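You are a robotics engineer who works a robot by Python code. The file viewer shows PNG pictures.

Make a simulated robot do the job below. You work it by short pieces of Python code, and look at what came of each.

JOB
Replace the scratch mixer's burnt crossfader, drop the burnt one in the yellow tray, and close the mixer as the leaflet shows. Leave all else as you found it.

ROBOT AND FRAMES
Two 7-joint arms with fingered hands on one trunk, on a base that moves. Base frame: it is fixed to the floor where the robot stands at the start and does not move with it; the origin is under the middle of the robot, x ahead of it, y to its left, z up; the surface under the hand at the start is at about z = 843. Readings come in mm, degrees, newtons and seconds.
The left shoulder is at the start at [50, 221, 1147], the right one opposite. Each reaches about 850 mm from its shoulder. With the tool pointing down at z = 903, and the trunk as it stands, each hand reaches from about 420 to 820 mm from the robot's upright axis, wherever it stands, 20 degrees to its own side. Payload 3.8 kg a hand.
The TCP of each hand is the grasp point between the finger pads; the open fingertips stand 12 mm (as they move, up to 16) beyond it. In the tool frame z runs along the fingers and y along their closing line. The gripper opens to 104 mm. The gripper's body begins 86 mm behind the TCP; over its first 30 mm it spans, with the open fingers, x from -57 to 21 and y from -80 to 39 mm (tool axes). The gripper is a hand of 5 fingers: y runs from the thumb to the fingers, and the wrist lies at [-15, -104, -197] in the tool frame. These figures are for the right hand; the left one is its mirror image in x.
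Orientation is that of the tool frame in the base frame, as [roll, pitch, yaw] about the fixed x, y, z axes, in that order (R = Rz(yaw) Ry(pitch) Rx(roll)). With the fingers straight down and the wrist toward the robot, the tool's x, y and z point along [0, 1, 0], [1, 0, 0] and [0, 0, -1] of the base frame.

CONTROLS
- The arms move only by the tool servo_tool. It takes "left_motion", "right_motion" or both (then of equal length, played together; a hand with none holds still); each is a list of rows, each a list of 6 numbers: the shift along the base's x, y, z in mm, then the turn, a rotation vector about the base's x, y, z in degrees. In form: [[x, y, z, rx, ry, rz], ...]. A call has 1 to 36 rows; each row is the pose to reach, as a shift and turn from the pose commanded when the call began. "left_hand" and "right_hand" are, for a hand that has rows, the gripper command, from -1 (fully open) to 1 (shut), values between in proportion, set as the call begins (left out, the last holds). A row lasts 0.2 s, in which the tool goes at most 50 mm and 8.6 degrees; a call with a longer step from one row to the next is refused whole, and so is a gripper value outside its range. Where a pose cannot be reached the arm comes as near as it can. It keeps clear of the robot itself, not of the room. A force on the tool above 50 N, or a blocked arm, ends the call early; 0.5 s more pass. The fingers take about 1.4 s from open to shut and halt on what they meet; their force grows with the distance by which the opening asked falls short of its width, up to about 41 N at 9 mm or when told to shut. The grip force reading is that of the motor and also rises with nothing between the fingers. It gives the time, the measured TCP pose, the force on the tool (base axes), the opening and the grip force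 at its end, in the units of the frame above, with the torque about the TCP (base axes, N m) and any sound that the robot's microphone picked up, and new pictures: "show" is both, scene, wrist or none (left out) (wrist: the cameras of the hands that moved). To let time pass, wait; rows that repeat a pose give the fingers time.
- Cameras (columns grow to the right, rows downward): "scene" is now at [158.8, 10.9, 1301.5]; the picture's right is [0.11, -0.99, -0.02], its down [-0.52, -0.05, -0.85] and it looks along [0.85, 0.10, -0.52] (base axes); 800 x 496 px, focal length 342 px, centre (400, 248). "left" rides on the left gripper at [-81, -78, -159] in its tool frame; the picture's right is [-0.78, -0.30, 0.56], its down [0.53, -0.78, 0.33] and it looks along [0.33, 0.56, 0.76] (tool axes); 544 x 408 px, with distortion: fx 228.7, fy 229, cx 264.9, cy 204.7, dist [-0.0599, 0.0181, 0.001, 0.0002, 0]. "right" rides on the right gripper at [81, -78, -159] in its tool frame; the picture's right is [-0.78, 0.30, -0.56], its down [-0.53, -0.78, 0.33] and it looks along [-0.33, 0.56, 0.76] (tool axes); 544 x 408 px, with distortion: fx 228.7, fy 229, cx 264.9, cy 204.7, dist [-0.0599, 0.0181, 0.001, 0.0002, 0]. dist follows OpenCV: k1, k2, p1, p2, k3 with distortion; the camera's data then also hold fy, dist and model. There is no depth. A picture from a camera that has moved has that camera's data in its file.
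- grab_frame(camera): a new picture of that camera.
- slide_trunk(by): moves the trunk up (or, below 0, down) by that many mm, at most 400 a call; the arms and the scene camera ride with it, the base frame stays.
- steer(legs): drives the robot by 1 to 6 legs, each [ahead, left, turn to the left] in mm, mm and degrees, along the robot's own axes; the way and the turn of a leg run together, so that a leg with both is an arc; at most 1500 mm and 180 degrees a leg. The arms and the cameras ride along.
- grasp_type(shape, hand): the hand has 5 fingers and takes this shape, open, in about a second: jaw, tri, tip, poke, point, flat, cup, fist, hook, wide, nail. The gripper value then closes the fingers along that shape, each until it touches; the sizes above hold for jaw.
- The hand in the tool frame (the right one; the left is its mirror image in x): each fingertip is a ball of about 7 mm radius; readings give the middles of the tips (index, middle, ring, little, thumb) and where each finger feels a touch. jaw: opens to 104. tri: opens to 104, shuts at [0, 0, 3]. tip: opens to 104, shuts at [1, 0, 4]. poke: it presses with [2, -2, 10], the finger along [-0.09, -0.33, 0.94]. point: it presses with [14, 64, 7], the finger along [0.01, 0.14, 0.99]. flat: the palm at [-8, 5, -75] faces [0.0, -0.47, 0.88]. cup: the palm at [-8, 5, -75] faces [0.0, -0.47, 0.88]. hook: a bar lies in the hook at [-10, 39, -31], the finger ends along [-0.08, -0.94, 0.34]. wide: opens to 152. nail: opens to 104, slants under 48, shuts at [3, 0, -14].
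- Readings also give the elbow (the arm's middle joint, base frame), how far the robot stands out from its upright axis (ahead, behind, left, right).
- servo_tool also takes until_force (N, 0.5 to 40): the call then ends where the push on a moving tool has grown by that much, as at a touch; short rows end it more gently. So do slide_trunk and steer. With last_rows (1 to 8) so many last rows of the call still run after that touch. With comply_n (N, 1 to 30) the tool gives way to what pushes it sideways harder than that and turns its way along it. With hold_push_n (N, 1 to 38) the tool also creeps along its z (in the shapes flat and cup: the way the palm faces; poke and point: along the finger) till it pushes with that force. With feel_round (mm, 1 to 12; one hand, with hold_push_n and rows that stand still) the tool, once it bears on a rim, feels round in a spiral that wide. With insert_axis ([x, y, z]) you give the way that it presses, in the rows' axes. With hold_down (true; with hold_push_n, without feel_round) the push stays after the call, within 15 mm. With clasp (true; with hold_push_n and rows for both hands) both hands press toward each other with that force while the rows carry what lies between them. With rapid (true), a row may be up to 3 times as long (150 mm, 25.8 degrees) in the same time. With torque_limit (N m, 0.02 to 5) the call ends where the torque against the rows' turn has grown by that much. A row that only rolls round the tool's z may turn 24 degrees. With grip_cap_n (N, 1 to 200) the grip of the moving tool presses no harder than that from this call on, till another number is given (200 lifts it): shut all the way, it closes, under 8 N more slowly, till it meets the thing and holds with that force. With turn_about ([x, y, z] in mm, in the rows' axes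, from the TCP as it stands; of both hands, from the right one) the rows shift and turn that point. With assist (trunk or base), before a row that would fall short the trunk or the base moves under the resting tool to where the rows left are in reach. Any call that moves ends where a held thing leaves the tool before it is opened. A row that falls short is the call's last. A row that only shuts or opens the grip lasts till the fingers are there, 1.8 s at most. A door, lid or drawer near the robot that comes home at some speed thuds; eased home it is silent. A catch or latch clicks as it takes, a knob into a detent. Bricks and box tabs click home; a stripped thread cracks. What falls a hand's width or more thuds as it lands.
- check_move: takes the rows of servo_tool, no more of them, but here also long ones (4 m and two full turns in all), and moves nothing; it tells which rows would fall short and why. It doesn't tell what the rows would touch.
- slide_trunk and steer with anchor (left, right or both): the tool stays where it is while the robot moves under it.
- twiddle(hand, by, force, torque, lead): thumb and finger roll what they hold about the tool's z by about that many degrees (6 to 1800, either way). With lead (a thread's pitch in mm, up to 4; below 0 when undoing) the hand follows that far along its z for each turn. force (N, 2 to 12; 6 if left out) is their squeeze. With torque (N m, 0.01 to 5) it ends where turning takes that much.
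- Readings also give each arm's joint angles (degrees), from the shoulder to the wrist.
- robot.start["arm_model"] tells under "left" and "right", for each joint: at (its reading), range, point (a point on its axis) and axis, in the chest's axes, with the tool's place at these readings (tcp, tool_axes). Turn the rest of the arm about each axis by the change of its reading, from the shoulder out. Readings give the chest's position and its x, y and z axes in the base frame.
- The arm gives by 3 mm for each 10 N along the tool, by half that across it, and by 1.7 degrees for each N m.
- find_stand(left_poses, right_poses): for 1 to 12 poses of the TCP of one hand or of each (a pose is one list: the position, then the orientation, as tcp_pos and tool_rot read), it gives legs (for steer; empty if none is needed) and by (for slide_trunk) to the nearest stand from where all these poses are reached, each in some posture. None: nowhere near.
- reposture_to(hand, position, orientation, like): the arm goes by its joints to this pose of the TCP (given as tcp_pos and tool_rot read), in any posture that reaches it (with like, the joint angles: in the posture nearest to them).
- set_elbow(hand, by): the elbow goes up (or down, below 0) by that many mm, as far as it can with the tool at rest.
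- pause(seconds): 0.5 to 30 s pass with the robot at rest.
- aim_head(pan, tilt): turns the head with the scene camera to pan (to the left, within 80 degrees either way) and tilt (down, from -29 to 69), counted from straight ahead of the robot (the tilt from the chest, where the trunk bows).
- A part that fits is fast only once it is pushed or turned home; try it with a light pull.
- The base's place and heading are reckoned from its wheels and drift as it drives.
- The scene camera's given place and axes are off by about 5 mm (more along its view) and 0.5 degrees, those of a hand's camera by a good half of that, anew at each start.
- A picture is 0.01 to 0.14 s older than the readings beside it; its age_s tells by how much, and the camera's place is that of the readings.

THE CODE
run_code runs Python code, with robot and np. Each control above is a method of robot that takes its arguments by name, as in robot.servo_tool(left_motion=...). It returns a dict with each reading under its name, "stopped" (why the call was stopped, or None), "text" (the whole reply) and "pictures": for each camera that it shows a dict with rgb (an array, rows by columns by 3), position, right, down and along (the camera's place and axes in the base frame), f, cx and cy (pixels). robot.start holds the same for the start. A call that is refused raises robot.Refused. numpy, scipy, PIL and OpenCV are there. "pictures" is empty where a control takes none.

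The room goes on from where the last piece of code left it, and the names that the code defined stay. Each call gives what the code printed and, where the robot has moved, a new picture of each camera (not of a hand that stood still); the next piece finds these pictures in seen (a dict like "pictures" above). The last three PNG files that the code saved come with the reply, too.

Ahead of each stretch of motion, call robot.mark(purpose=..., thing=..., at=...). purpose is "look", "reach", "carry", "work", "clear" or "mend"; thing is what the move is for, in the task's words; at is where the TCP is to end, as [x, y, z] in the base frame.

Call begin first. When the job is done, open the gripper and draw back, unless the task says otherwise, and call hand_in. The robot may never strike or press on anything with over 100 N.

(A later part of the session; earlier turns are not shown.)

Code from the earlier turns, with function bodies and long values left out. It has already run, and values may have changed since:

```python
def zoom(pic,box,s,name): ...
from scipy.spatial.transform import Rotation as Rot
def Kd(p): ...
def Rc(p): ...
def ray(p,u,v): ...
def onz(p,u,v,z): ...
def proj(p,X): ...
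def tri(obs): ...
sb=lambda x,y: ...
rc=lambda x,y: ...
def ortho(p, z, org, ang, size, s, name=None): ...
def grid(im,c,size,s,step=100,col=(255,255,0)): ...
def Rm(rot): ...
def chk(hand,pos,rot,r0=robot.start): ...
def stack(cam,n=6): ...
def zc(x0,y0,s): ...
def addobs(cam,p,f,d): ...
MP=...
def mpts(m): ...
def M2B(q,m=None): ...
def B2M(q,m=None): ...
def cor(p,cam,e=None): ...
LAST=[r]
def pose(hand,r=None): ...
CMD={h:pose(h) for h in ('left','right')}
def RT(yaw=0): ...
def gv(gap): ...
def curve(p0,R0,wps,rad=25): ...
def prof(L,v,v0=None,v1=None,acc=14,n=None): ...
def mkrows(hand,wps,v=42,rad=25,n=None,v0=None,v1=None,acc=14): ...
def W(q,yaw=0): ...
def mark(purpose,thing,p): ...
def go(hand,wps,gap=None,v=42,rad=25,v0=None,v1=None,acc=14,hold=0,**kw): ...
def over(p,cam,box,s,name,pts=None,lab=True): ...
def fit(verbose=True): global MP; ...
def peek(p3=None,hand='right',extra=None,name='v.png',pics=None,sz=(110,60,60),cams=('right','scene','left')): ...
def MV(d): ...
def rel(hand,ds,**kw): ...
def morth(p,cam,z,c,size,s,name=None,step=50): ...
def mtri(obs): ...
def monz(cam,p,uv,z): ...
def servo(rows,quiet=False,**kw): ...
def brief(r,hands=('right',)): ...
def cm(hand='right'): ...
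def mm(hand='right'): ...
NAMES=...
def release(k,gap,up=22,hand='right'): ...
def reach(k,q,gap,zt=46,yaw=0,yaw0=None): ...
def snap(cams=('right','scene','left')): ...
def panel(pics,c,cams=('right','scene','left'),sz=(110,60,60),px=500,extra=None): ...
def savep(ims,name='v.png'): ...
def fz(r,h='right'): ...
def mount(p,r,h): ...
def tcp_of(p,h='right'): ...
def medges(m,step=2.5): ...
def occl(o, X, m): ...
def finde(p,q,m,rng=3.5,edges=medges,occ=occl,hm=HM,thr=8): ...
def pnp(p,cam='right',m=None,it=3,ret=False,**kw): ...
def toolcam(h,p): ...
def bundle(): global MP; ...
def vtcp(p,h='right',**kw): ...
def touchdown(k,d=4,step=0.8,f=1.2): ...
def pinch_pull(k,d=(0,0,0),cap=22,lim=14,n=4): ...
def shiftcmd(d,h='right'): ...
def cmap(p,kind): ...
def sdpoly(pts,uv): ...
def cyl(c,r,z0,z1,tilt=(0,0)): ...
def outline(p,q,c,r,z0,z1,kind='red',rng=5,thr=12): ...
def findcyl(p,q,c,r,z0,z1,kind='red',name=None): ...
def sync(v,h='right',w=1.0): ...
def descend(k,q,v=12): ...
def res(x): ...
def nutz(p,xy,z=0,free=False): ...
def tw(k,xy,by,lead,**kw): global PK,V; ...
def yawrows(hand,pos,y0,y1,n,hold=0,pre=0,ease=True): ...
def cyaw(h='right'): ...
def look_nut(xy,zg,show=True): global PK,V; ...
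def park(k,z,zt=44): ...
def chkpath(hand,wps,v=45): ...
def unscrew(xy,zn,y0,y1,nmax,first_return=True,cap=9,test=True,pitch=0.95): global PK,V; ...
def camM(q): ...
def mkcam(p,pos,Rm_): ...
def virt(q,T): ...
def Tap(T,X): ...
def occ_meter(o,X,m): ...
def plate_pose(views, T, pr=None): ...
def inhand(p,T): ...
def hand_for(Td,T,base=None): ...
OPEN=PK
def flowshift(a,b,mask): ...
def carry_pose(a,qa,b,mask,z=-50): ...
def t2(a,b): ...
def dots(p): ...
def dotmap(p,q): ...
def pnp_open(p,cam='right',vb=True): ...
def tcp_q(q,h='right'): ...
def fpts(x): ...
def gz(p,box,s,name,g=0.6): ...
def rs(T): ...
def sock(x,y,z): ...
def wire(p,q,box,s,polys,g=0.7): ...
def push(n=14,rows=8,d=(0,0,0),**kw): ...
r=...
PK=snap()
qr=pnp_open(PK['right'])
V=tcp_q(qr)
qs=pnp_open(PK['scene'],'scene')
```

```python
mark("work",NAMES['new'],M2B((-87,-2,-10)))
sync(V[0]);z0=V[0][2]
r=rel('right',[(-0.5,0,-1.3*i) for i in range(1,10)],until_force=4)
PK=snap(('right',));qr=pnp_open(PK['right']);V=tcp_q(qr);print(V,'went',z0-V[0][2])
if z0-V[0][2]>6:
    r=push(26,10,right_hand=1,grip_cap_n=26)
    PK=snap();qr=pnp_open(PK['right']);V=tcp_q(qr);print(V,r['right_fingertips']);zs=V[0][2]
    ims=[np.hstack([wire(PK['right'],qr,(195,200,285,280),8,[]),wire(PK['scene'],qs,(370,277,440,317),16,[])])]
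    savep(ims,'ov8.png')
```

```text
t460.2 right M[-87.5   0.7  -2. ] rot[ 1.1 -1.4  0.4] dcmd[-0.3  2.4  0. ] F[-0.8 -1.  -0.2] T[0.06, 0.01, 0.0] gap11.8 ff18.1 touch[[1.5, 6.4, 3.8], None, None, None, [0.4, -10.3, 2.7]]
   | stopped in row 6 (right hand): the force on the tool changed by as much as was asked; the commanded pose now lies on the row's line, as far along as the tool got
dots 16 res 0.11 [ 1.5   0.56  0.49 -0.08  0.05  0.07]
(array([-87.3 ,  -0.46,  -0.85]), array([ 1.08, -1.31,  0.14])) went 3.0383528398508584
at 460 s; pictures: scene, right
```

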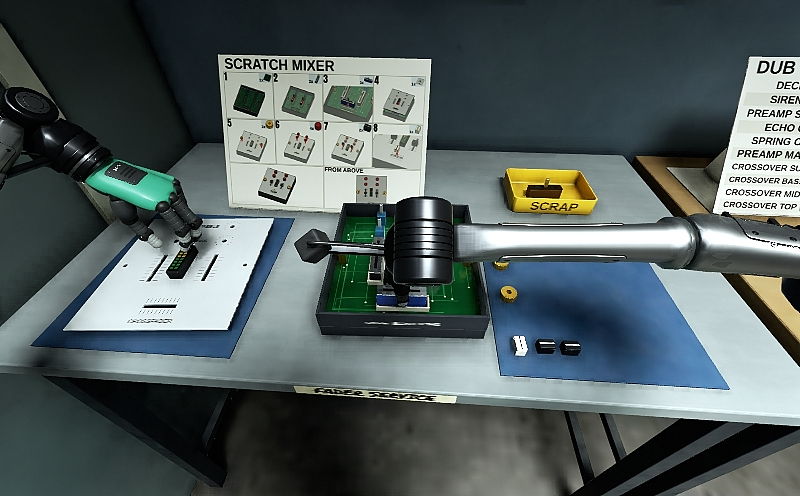

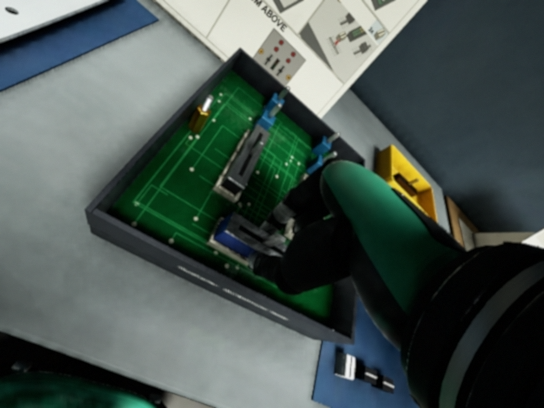

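```python
PK=snap();a=np.hstack([wire(PK['right'],qr,(195,200,285,280),8,[]),wire(PK['scene'],qs,(370,277,440,317),16,[])])
sync(V[0])
r=rel('right',[(0.2,-1.8,0.5)])
r=push(16,8,feel_round=3,insert_axis=[0,0,-1])
PK=snap();qr=pnp_open(PK['right']);V=tcp_q(qr);print(V,r['right_fingertips'],'went',z0-V[0][2])
savep([a,np.hstack([wire(PK['right'],qr,(195,200,285,280),8,[]),wire(PK['scene'],qs,(370,277,440,317),16,[])])],'ov9.png')
```

```text
t460.8 right M[-87.1  -2.5  -1.2] rot[ 1.1 -1.3  0.4] dcmd[ 0.  -0.2 -0.9] F[-2.3 -0.9 -0.2] T[0.02, 0.07, -0.07] gap11.9 ff18.5 touch[[3.5, 7.7, 4.7], None, None, None, [0.6, -10.6, 3.3]]
t467.1 right M[-86.1  -1.8  -8.9] rot[ 0.9 -2.6  2. ] dcmd[0. 0. 0.] Fm[-1.2  0.   5. ] T[0.03, 0.02, -0.02] gap12.2 ff17.8 touch[[1.0, 6.8, 4.4], None, None, None, [1.7, -10.6, 3.3]]
   | the right tool went since the first touch: [0.2, -0.7, -4.2]
   | stopped in row 8 (right hand): it sank and bears again, or is held from two sides; the commanded pose is now the measured one
dots 16 res 0.1 [ 0.17  1.27 -0.64 -0.04  0.03  0.19]
(array([-86.78,  -3.34,  -9.58]), array([ 1.02, -2.66,  1.82])) [[0.3, 10.8, 3.6], [-8.7, -1.5, -58.9], [-25.2, -3.7, -65.4], [-37.0, -5.6, -70.9], [0.6, -15.0, 2.8]] went 11.766430063388382
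at 467 s; pictures: scene, right, ov9.png
```

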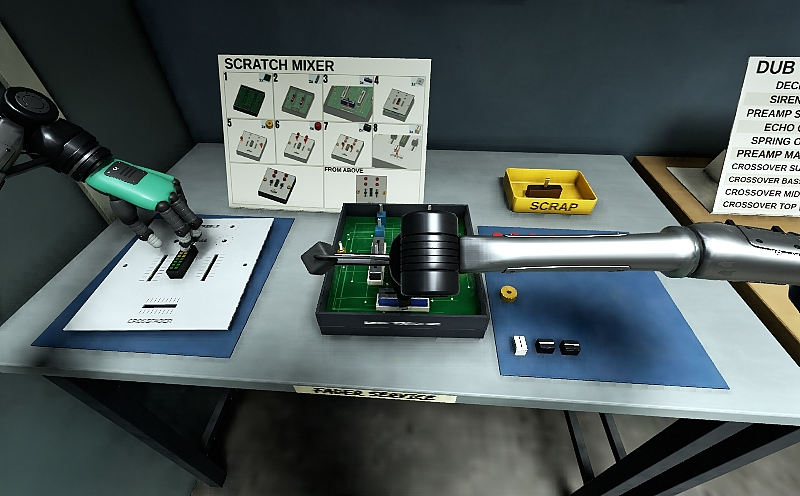

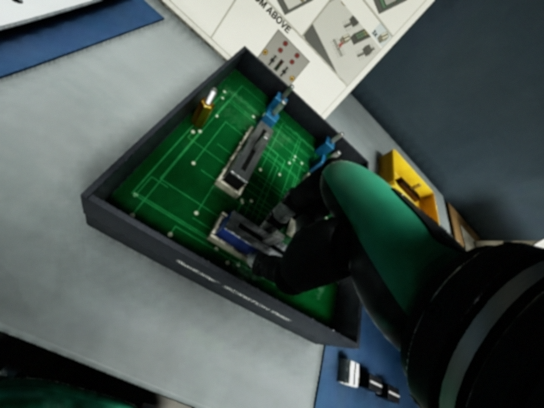

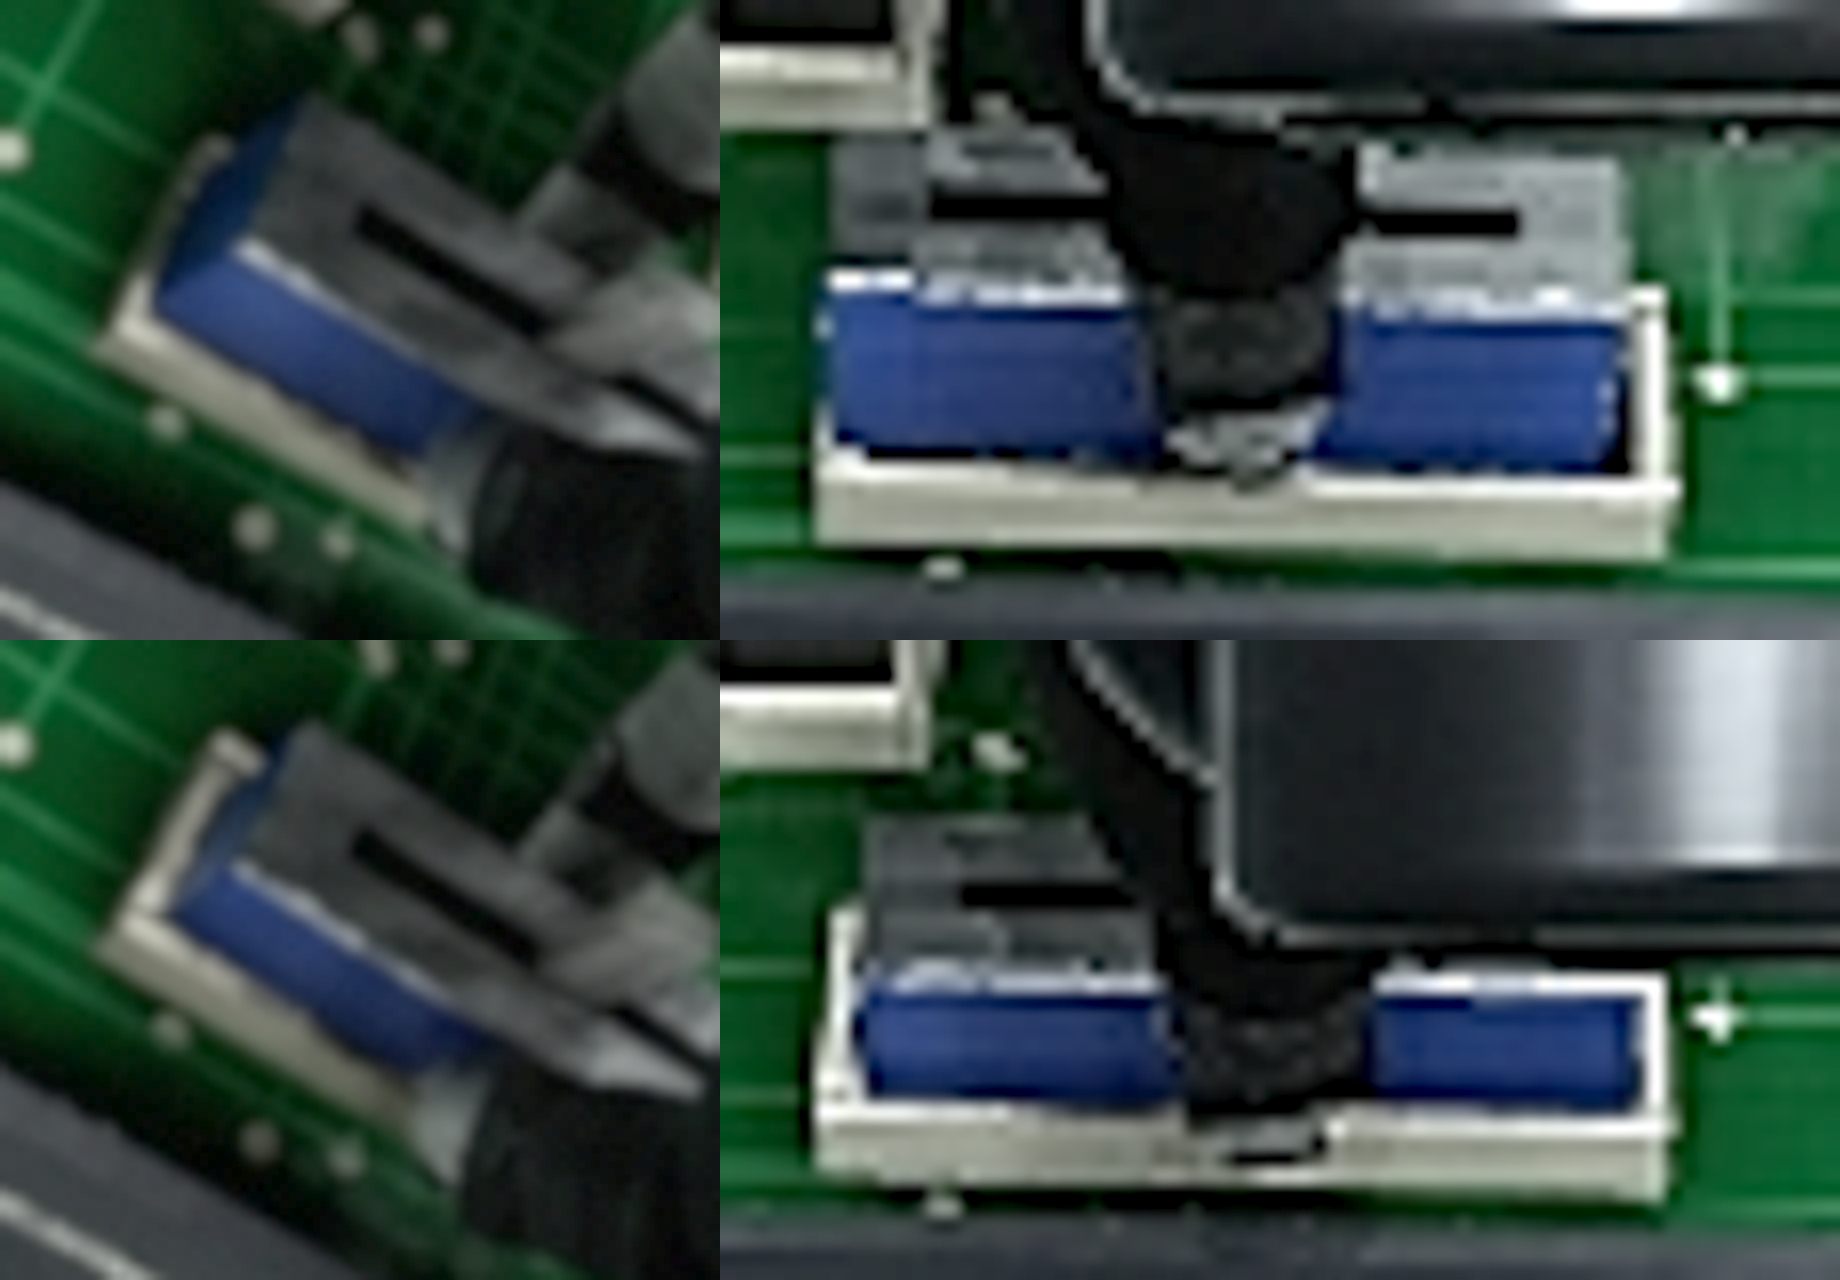

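```python
r=push(26,10,right_hand=1,grip_cap_n=26)
PK=snap();qr=pnp_open(PK['right']);V=tcp_q(qr);print(V,r['right_fingertips']);zs=V[0][2]
ims=[np.hstack([wire(PK['right'],qr,(195,200,285,280),8,[]),wire(PK['scene'],qs,(370,277,440,317),16,[])])]
f=fz(r);up=max(0,(f-4)*0.5)
r=rel('right',[(0,0,up*0.5),(0,0,up),(0,0,up),(0,0,up)],right_hand=1,grip_cap_n=19)
f=fz(r)
r=rel('right',[(0,0,0.7*i) for i in range(1,int((max(f,0)*0.55+2.5)/0.7)+1)],until_force=float(max(f,0)+2.2))
PK=snap();qr=pnp_open(PK['right']);V=tcp_q(qr);print(V,'rose',V[0][2]-zs)
savep(ims+[np.hstack([wire(PK['right'],qr,(195,200,285,280),8,[]),wire(PK['scene'],qs,(370,277,440,317),16,[])])],'ov10.png')
```

```text
t469.2 right M[-86.2  -0.7 -11.4] rot[ 1.2 -3.1  2.1] dcmd[0. 0. 0.] Fm[-6.2 -3.8 21.8] T[0.06, 0.1, -0.07] gap12.7 ff26.1 touch[[0.5, 7.9, 3.6], None, None, None, [-0.1, -11.8, 2.9]]
dots 15 res 0.11 [ 0.57  0.26 -0.79 -0.29  0.03  0.06]
(array([-86.79,  -2.6 , -10.98]), array([ 1.2 , -2.96,  1.74])) [[0.3, 10.8, 3.6], [-8.7, -1.5, -58.9], [-25.2, -3.7, -65.4], [-37.0, -5.6, -70.9], [0.9, -14.8, 2.1]]
t470.2 right M[-86.   -2.7 -12.4] rot[ 1.1 -2.7  2.2] dcmd[ 0.2 -2.  -9.9] Fm[-3.4 -2.3  9.1] T[0.05, 0.02, -0.09] gap13.2 ff19.8 touch[[2.6, 7.4, 2.9], None, None, None, [0.9, -11.1, 2.8]]
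t472.5 right M[-84.1  -1.3  -9.9] rot[ 0.9 -2.3  2.1] dcmd[  2.1  -0.6 -14.4] F[-2.5 -2.4 -1.7] T[0.0, 0.03, -0.07] gap13.1 ff18.5 touch[[2.8, 7.5, 3.3], None, None, None, [1.4, -10.6, 2.9]]
dots 16 res 0.09 [ 1.67  0.48 -1.98 -0.42  0.04  0.06]
(array([-86.32,  -3.24,  -8.42]), array([ 0.83, -2.12,  1.6 ])) rose 2.5627147717347043
at 472 s; pictures: scene, ov10.png
```

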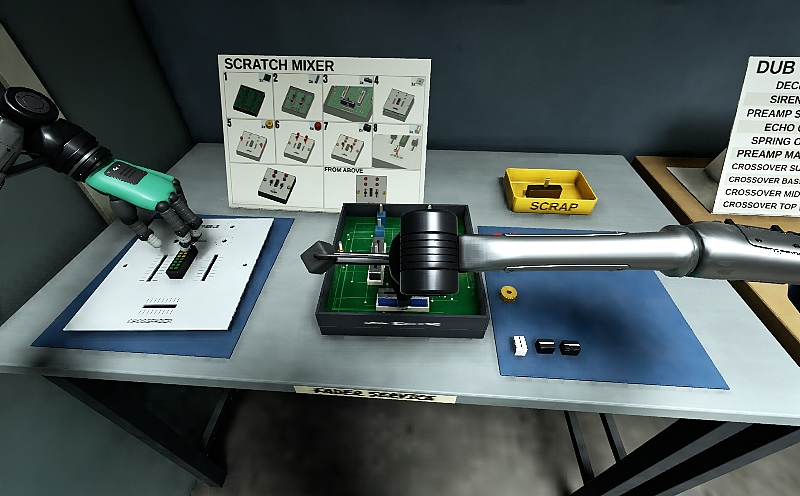

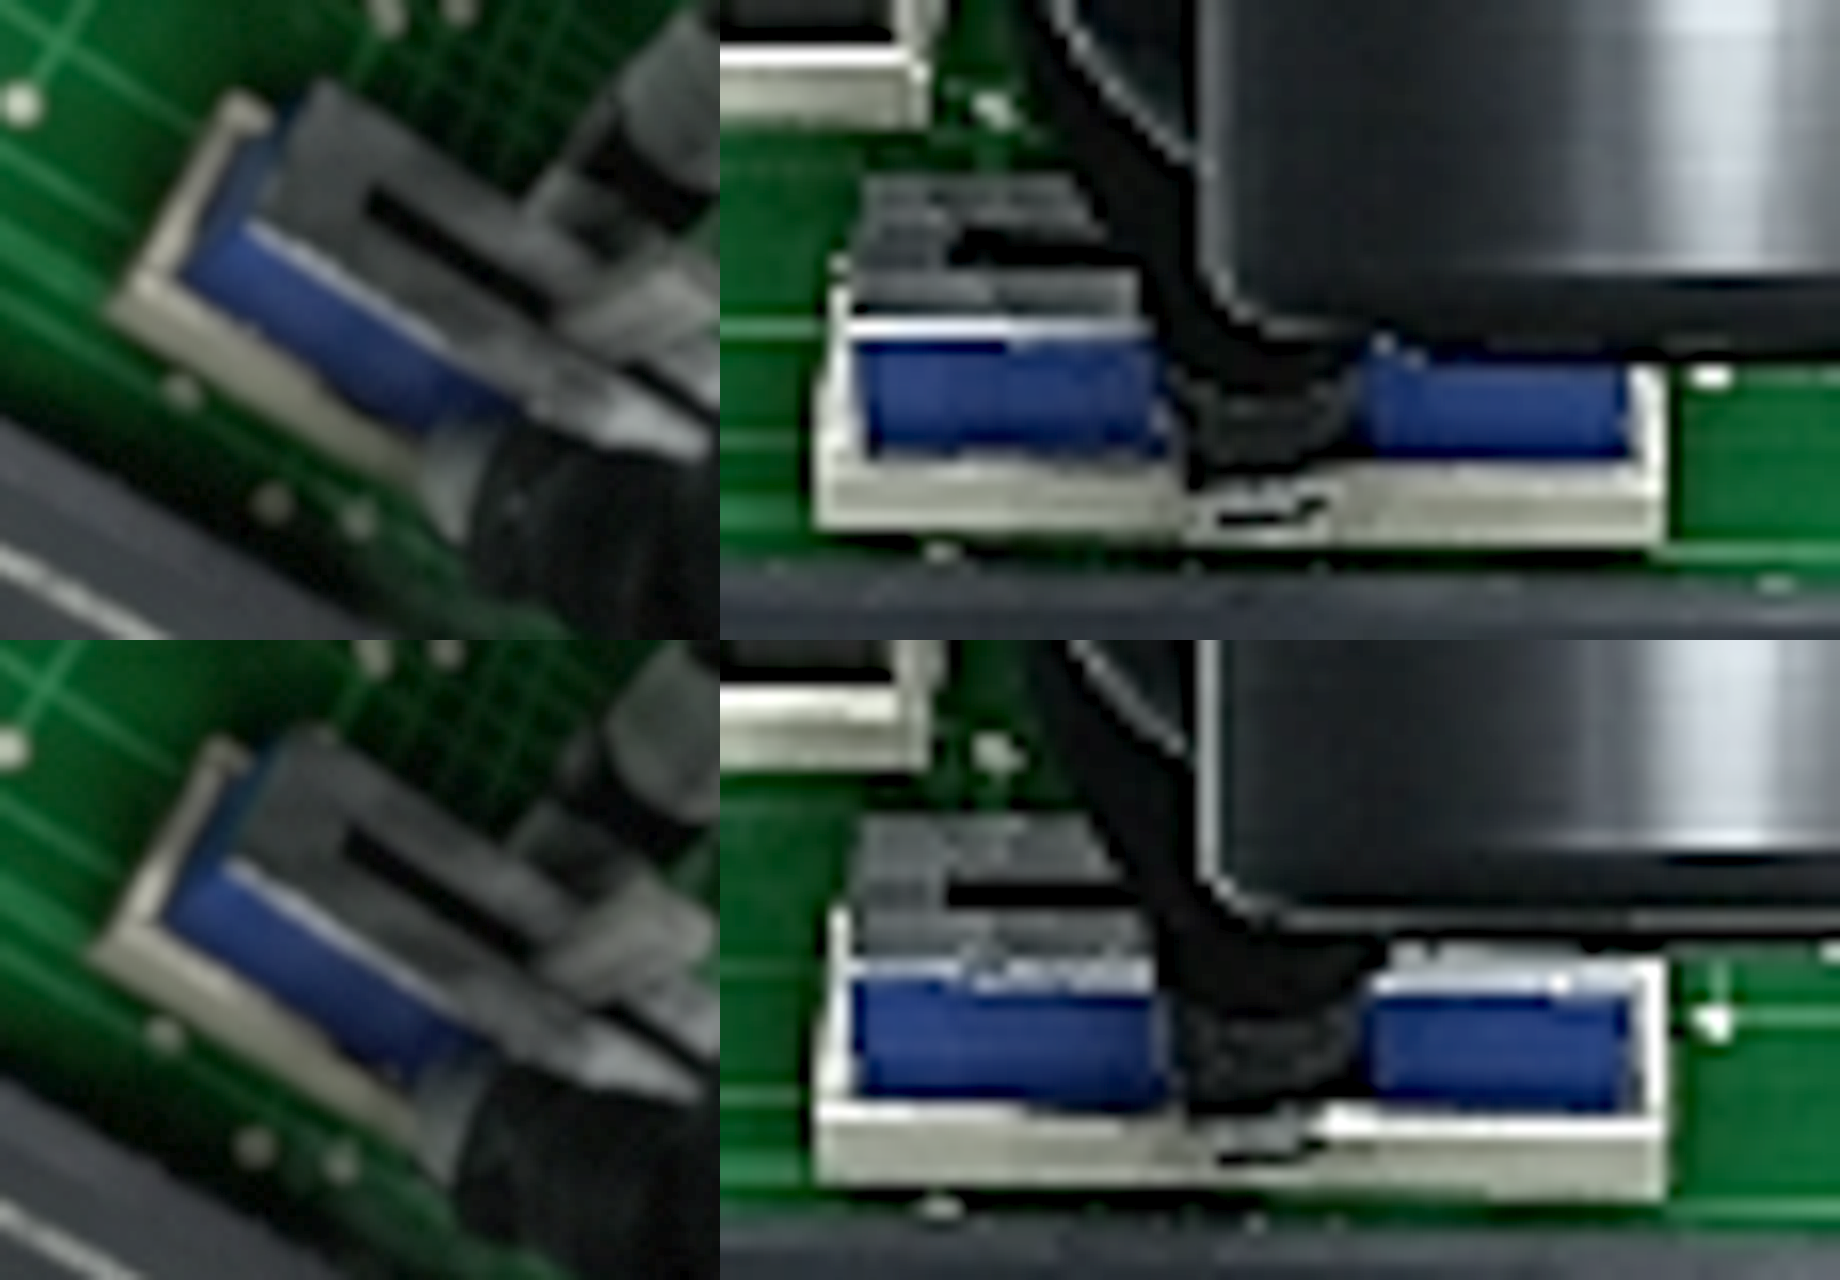

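```python
sync(V[0])
r=rel('right',[(-0.6,-0.6,1.0,0,0,-1.5)]*5)
PK=snap();qr=pnp_open(PK['right']);V=tcp_q(qr);print(V,'rose',V[0][2]-zs)
savep([np.hstack([wire(PK['right'],qr,(195,200,285,280),8,[]),wire(PK['scene'],qs,(370,277,440,317),16,[])])],'ov11.png')
```

```text
t473.5 right M[-85.2  -2.5  -8.5] rot[ 0.8 -2.4  0.9] dcmd[ 1.7  1.3 -1.1] Fm[-1.6 -1.2 -1.1] T[0.02, 0.0, -0.02] gap12.9 ff18.8 touch[[2.8, 6.9, 2.4], None, None, None, [1.8, -11.0, 2.8]]
dots 16 res 0.12 [ 0.36  0.54 -0.82 -0.37  0.04  0.03]
(array([-86.38,  -3.65,  -7.26]), array([ 0.73, -2.17,  0.55])) rose 3.7173524021081894
at 474 s; pictures: scene, ov11.png
```

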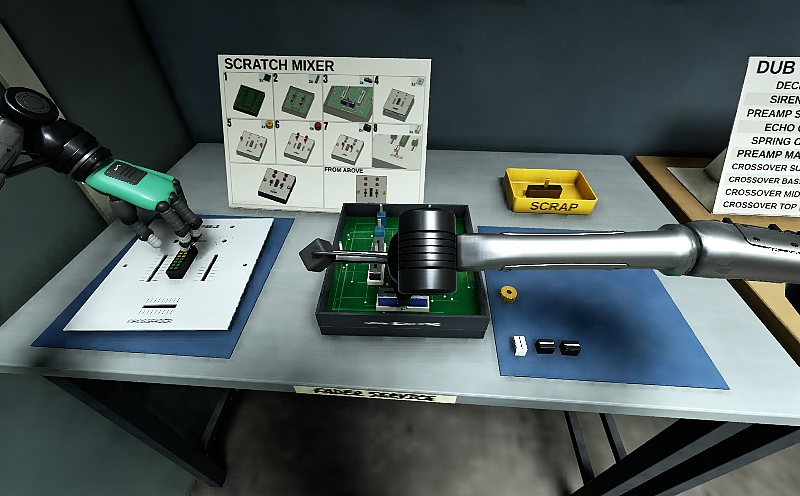

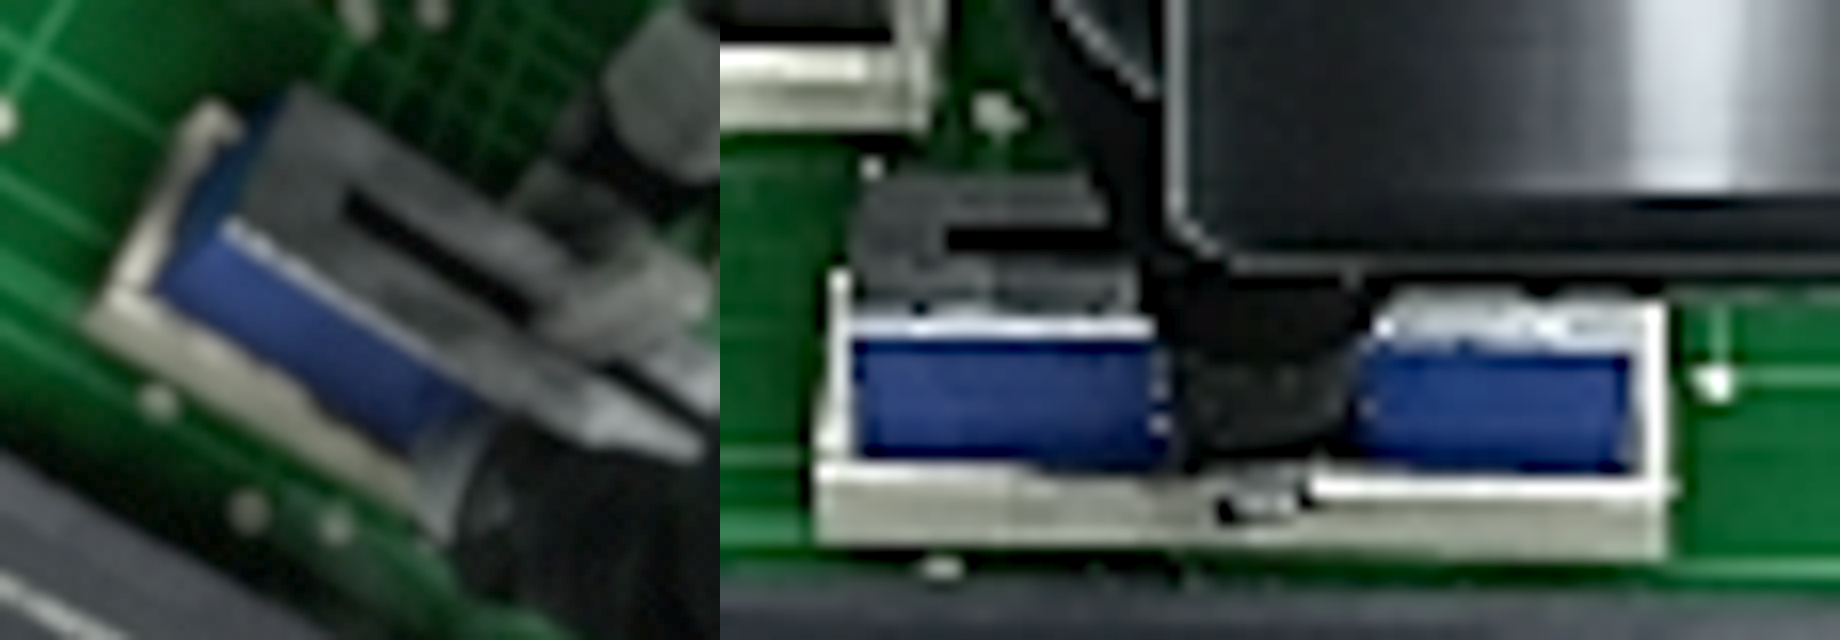

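```python
sync(V[0])
r=rel('right',[(-0.4,-0.2,-1.5),(-0.5,-0.3,-3.0),(-0.5,-0.3,-4.2),(-0.5,-0.3,-4.2),(-0.5,-0.3,-4.2)],right_hand=1,grip_cap_n=14)
mark("clear",NAMES['new'],M2B((-70,-195,65)))
r=rel('right',[(0,0,0.7),(0,0,1.5),(0,0,5),(0,0,14),(0,0,30)],right_hand=gv(26))
shiftcmd((0,0,0));c=cm();print(c)
r=go('right',[W((c[0],c[1]-8,58)),W((-72,-195,66))],gap=36,v=45,rad=25,v0=16,v1=5,acc=12)
PK=snap();qr=pnp_open(PK['right']);V=tcp_q(qr);print(V,cm());qs=pnp_open(PK['scene'],'scene');NEWIN=PK
a=np.hstack([wire(OPEN['right'],qr,(0,125,100,215),7,[]),wire(OPEN['scene'],qr,(365,272,445,317),14,[])])
b=np.hstack([wire(PK['right'],qr,(0,125,100,215),7,[]),wire(PK['scene'],qr,(365,274,445,319),14,[])]);savep([a,b],'ov12.png')
```

```text
t474.6 right M[-85.1  -2.9 -10.8] rot[ 0.9 -2.5  0.9] dcmd[1.8 1.1 0.6] Fm[-1.9 -2.7  3.7] T[0.02, 0.06, -0.03] gap13.6 ff14.2 touch[[4.5, 6.8, 4.3], None, None, None, [3.2, -11.1, 3.1]]
t478.3 right M[-85.4  -2.9  19.3] rot[ 1.  -2.4  0.5] dcmd[1.5 1.1 0.7] F[-0.1  0.2  0.1] T[0.02, -0.02, -0.02] gap26.0 ff0.1 touch
[-86.88  -3.95  18.54]
t480.2 right M[ -71.9 -193.3   64.2] rot[ 0.   0.5 -0. ] dcmd[ 0.1  1.7 -1.8] F[-0.3  0.4  0.9] T[0.0, 0.01, 0.01] gap34.5 ff0.0 touch
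dots 33 res 0.08 [-0.07  2.58 -0.75 -0.13  0.12  0.1 ]
(array([ -73.1 , -193.4 ,   65.44]), array([-0.12,  0.52, -0.27])) [ -72. -195.   66.]
dots 41 res 0.15 [ 1.02  0.35  0.03 -0.01  0.03  0.23]
at 480 s; pictures: scene, right, ov12.png
```

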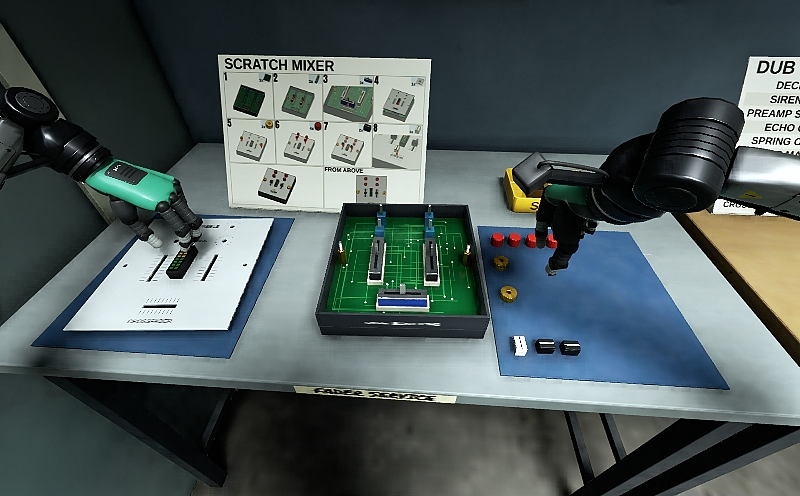

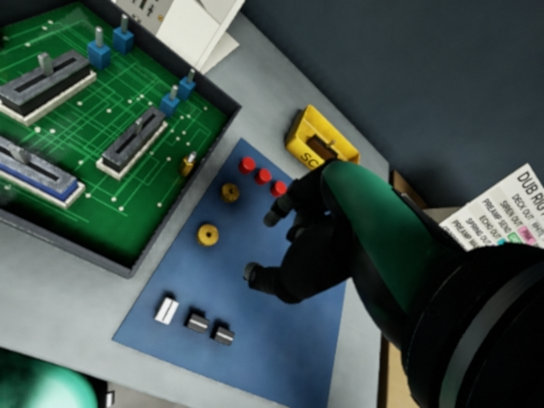

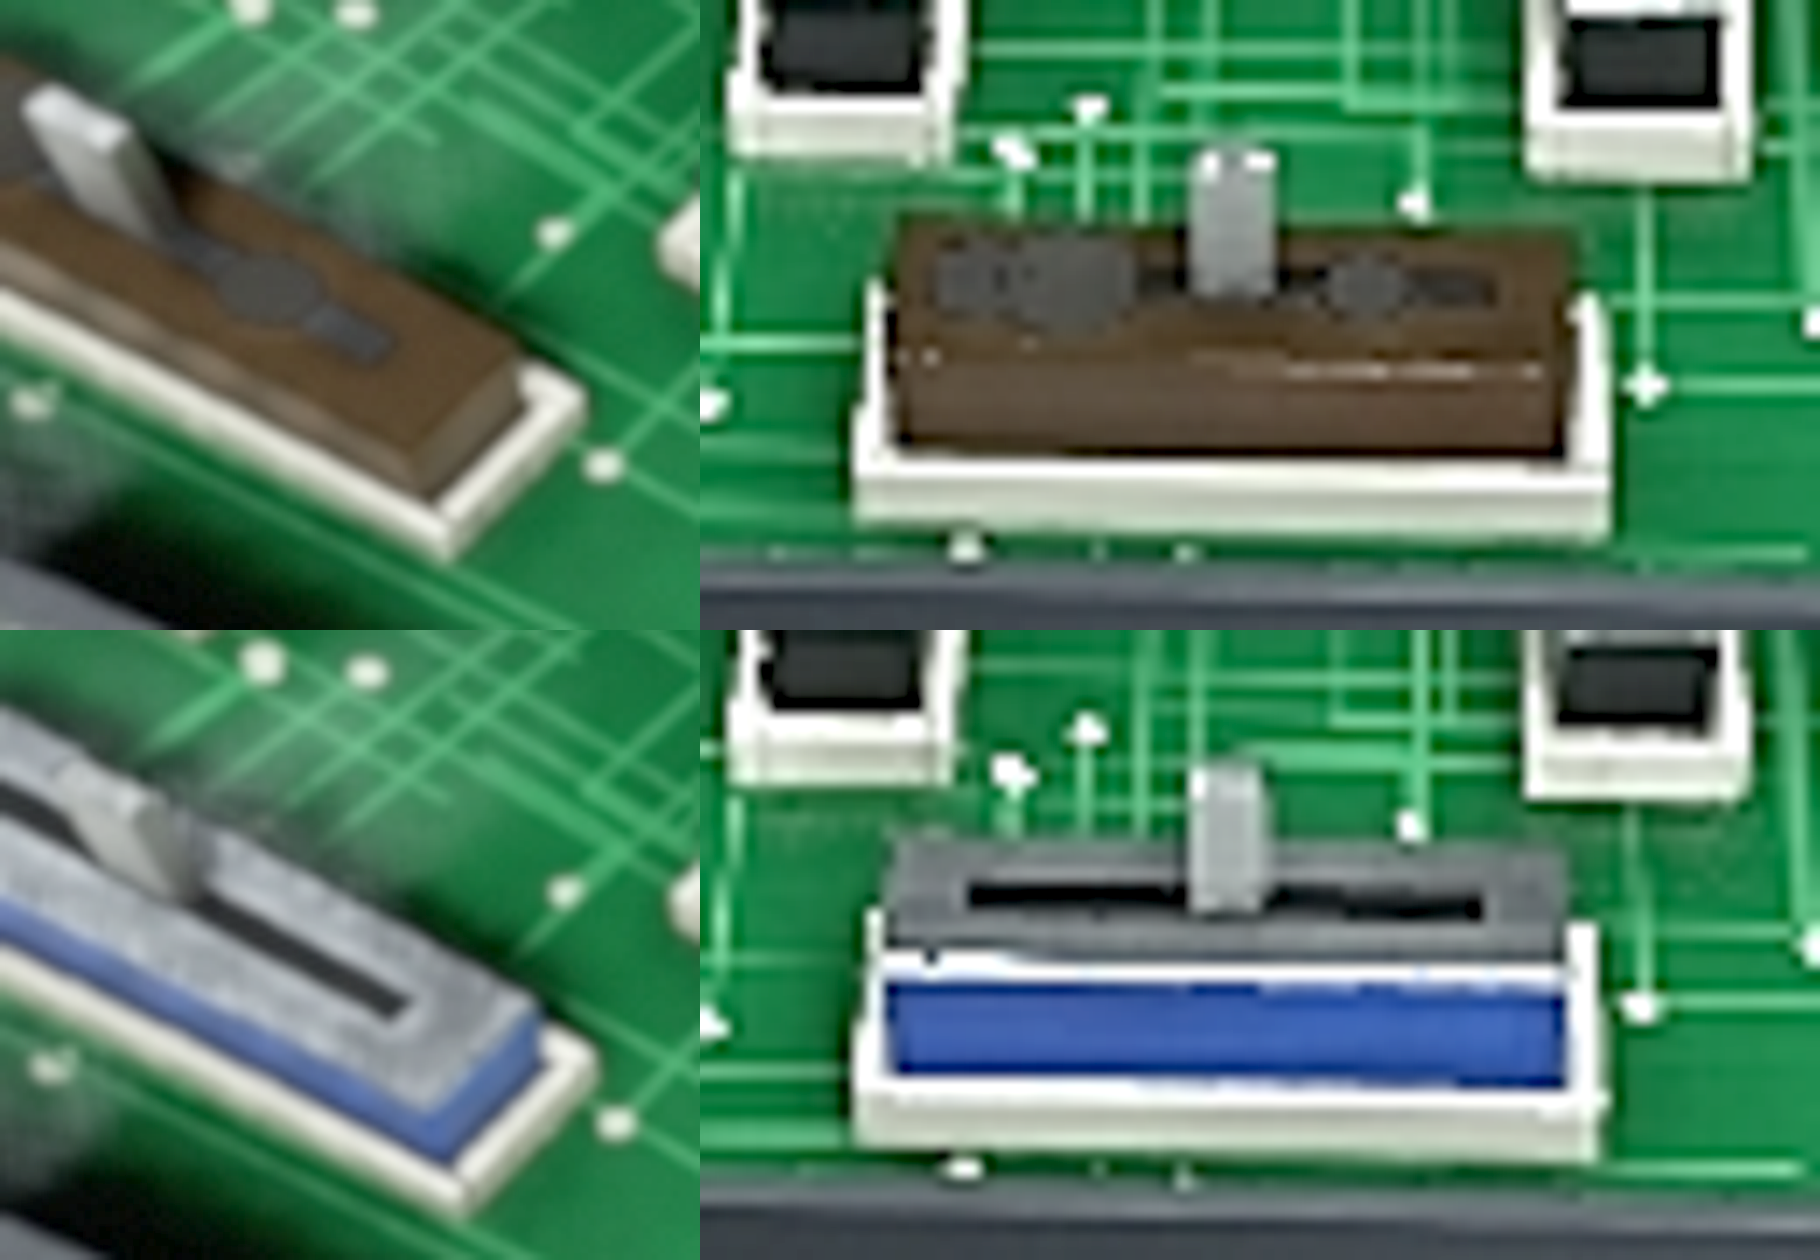

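```python
sync(V[0])
TP,tp,te,n,e=inhand(PK['left'],np.array([-5.5,379.3,-42.4,0,0,2.]));print(TP,tp,te,n,e,cm('left'))
def tool_to(tp,te,tp_d,te_d,TP):
    # move the hand from pose (tp,te) to (tp_d,te_d) in the plate's frame
    Rp=Rot.from_euler('z',MP['yaw'],degrees=True)*Rot.from_rotvec(TP[3:],degrees=True)
    dR=Rp*Rot.from_rotvec(te_d,degrees=True)*Rot.from_rotvec(te,degrees=True).inv()*Rp.inv()
    return CMD['left'][0]+Rp.apply(np.array(tp_d)-tp),dR*CMD['left'][1]
w1=tool_to(tp,te,(-1.2,0.8,32),(-2,0,0),TP);w2=tool_to(tp,te,(-1.2,0.8,16.3),(-2,0,0),TP)
t=chkpath('left',[w1,w2],12);print(t)
if t.startswith('every'):
    mark("reach","faceplate",w2[0])
    r=go('left',[w1,w2],v=11,v0=6,v1=2,acc=4,rad=6)
    PK=snap();TP,tp,te,n,e=inhand(PK['left'],TP);print(TP,tp,te,n,e)
    if abs(fz(r,'left'))<3 and abs(tp[1])<3:
        r=rel('left',[(0,0,0)]*5,left_hand=1,grip_cap_n=15);print(r['left_fingertips'])
        PK=snap();TP,tp,te,n,e=inhand(PK['left'],TP);print(TP,tp,te,n,e)
```

```text
[ -6.05 378.02 -43.38   0.16  -0.15   1.96] [-0.31  0.82 53.62] [-0.22  0.09 -0.2 ] 215 0.1334872944034872 [ -7.33 378.02   8.99]
every row is in reach
t481.5 left M[ -6.6 380.6 -26.7] rot[ -1.3  -1.4 -88.2] dcmd[1.5 2.5 1.6] F[-0.4  0.1  0.4] T[0.02, -0.01, 0.02] gap35.5 ff0.0 touch
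[ -5.73 379.02 -42.58   0.12  -0.22   1.99] [-0.96  0.58 14.9 ] [-1.91  0.29 -0.27] 187 0.1452505850083971
t483.6 left M[ -6.5 380.2 -26.7] rot[ -1.4  -1.3 -88.3] dcmd[1.6 2.1 1.6] Fm[-0.3 -0.5  0.2] T[-0.01, 0.01, -0.08] gap17.8 ff15.1 touch[[-7.8, 10.1, 3.1], [8.9, 9.8, 3.8], None, None, [-0.5, -11.3, 2.8]]
[[-8.1, 14.1, 4.2], [8.8, 14.3, 3.6], [25.0, -6.8, -62.9], [36.3, -7.5, -68.3], [-0.6, -16.8, 1.5]]
[ -5.88 379.08 -42.64   0.13  -0.18   1.98] [-0.84  0.13 14.98] [-1.98  0.21 -0.29] 189 0.15800078728929084
at 484 s; pictures: scene, left
```

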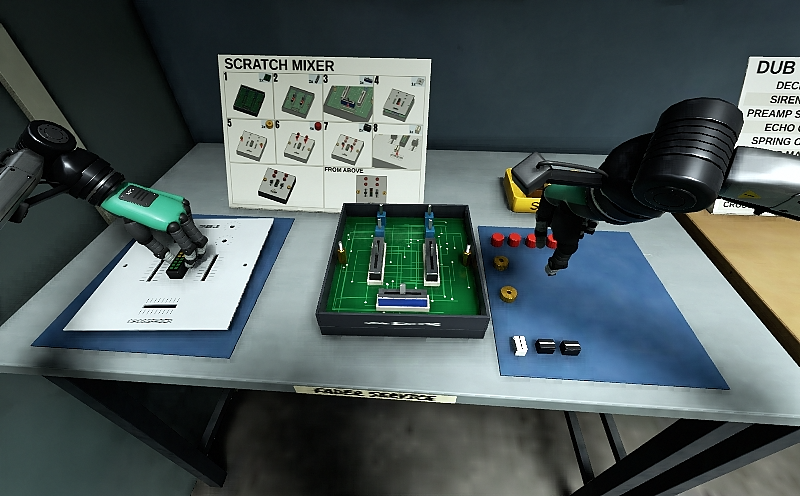

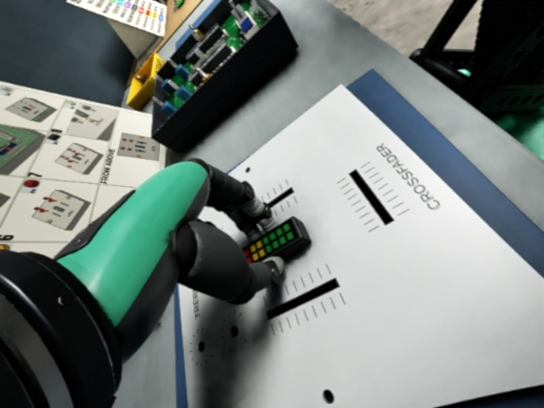

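```python
mark("carry","faceplate",M2B((0,0,45)))
r=rel('left',[(0,0,z) for z in (2,5,9,14,19,24,27,28,28)]);print(r['left_fingertips'])
PK=snap();TP,tp,te,n,e=inhand(PK['left'],TP+[0,0,26,0,0,0]);print(TP,tp,te,n,e)
print(plate_pose([('scene',PK['scene'],cor(PK['scene'],'scene'))],TP))
```

```text
t485.6 left M[ -6.1 382.3   2.2] rot[ -1.4  -1.4 -88.2] dcmd[2.1 4.2 2.5] F[-0.3 -0.5 -4.2] T[-0.02, 0.02, -0.02] gap18.0 ff15.4 touch[[-9.1, 10.2, 2.5], [8.5, 8.4, 3.7], None, None, [0.0, -12.6, 3.2]]
[[-8.1, 14.1, 4.2], [10.2, 14.3, 4.1], [24.4, -4.4, -65.4], [36.5, -4.7, -70.2], [0.1, -18.0, 2.9]]
[ -5.45 379.96 -14.26  -0.04  -0.26   3.67] [-1.08 -0.18 15.55] [-1.87  0.42 -1.85] 179 0.13367072372903882
(array([ -5.56, 380.53, -13.56,  -0.14,  -0.09,   3.41]), 312, 0.14470173802858516)
at 486 s; pictures: scene, left
```

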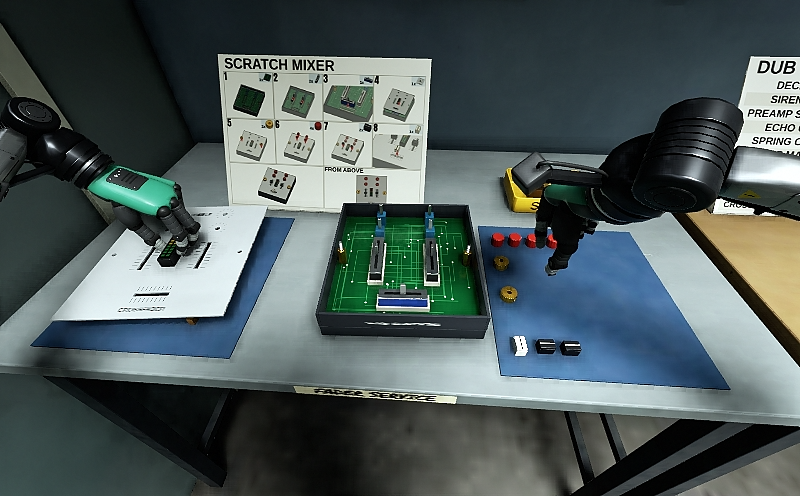

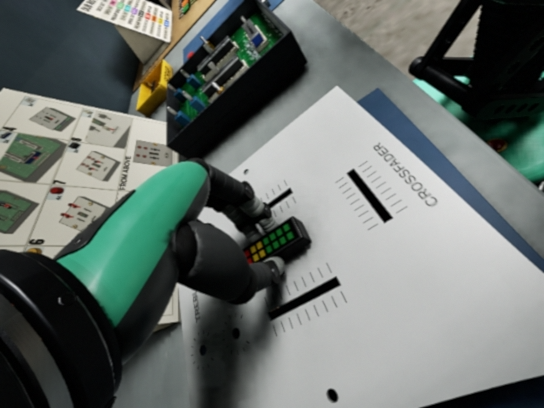

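```python
TP=np.array([-5.5,380.3,-13.9,-0.1,-0.15,3.5])
w1=hand_for(np.array([-4,345,45,0,0,2.5]),TP);w2=hand_for(np.array([0,8,48,0,0,0.]),TP);w3=hand_for(np.array([0,0,30,0,0,0.]),TP)
t=chkpath('left',[w1,w2,w3],30);print(t)
r=go('left',[w1,w2,w3],v=30,rad=30,v0=4,v1=2,acc=4,hold=2);print(r['left_fingertips'])
def cams_now(PK):
    m=np.zeros((408,544),'u1');m[280:380,130:240]=255;m[150:260,215:258]=255;m[100:160,280:330]=255;m[0:45,215:240]=255
    q1=carry_pose(NEWIN['right'],qr0,PK['right'],m)
    m=np.zeros((496,800),'u1');m[55:95,220:290]=255;m[325:400,490:740]=255;m[322:400,300:490]=255;m[130:170,225:260]=255;m[228:300,495:522]=255
    q2=carry_pose(NEWIN['scene'],qs0,PK['scene'],m);return q1,q2
qr0=pnp_open(NEWIN['right']);qs0=pnp_open(NEWIN['scene'],'scene')
PK=snap();q1,q2=cams_now(PK);T0=np.array([0,0,30,0,0,0.])
print(inhand(PK['left'],T0));print('right',plate_pose([('right',PK['right'],q1)],T0));print('scene',plate_pose([('scene',PK['scene'],q2)],T0))
```

```text
every row is in reach
t490.3 left M[-0.6  0.  44.2] rot[ -1.4  -1.1 -91.3] dcmd[2.1 2.1 0.6] Fm[-0.2 -0.2 -5. ] T[0.01, 0.02, 0.01] gap16.9 ff15.3 touch[[-7.8, 9.3, 2.7], [8.6, 9.1, 4.9], None, None, [1.5, -12.5, 3.6]]
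[[-7.7, 13.8, 2.8], [8.9, 13.4, 4.4], [24.4, -4.4, -65.4], [36.5, -4.7, -70.2], [0.9, -18.5, 2.9]]
dots 33 res 0.08 [-0.07  2.58 -0.75 -0.13  0.12  0.1 ]
dots 41 res 0.15 [ 1.02  0.35  0.03 -0.01  0.03  0.23]
shift [0.08 0.14] [-0.89 -0.89 -0.09 -0.09  0.13 -0.15] 45
shift [0.04 0.51] [-0.01 -0.54 -0.35  0.04 -0.    0.02] 117
(array([ 0.41, -0.62, 27.47,  0.03,  0.19, -1.4 ]), array([-1.68, -0.6 , 16.04]), array([-1.8 ,  0.13,  0.08]), 175, 0.159684161351011)
right (array([-0.9 ,  0.54, 26.44,  0.32,  0.32, -1.53]), 178, 0.07141208744861538)
scene (array([-0.69, -0.3 , 27.13,  0.37,  0.28, -1.64]), 316, 0.16123772578758136)
at 490 s; pictures: scene, left
```

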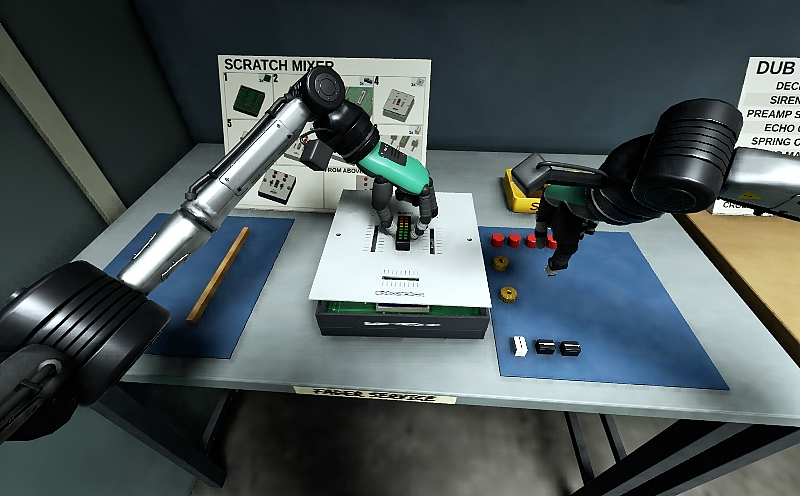

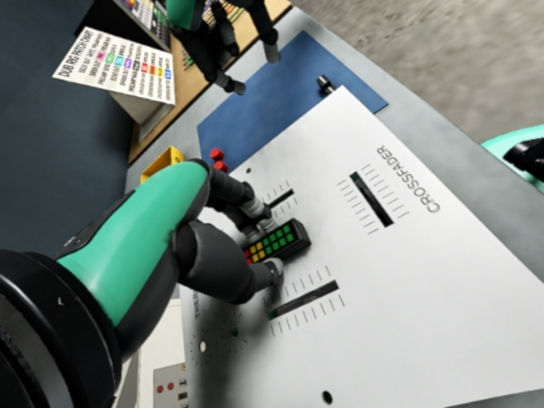

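```python
def pmeas(T0):
    global PK,TP
    PK=snap();q1,q2=cams_now(PK)
    a=plate_pose([('right',PK['right'],q1)],T0);b=plate_pose([('scene',PK['scene'],q2)],T0);c=inhand(PK['left'],T0)
    print('right',a);print('scene',b);print('inhand',c[1],c[2]);TP=0.6*a[0]+0.4*b[0];return TP
TP=np.array([-0.8,0.2,26.7,0.3,0.3,-1.55])
r=go('left',[hand_for(np.array([0,0,19.5,0,0,0.]),TP)],v=3,v0=2,v1=1,acc=1,hold=3);print(r['left_fingertips'])
pmeas(np.array([0,0,19.5,0,0,0.]));
```

```text
t491.8 left M[-1.1  1.5 37.7] rot[ -1.3  -1.8 -90.3] dcmd[0.9 3.7 1.3] Fm[ 0.2  0.1 -4.8] T[-0.02, 0.01, -0.01] gap17.6 ff15.3 touch[[-8.0, 9.6, 2.5], [9.2, 9.4, 3.6], None, None, [0.6, -13.1, 2.8]]
[[-7.7, 13.8, 2.8], [8.9, 13.4, 4.4], [24.4, -4.4, -65.4], [36.5, -4.7, -70.2], [0.5, -18.0, 2.1]]
shift [0.08 0.16] [-0.26 -1.03 -0.1  -0.12  0.03 -0.04] 44
shift [-0.14  0.01] [ 0.55 -0.7   0.32 -0.06 -0.04  0.06] 117
right (array([-0.65,  1.14, 20.63,  0.21,  0.23,  0.18]), 179, 0.10193090865415606)
scene (array([-0.52, -0.07, 20.96,  0.42,  0.23,  0.14]), 317, 0.18321243989221614)
inhand [-1.51 -0.39 15.74] [-2.1  -0.18 -0.53]
at 492 s; pictures: scene, left
```

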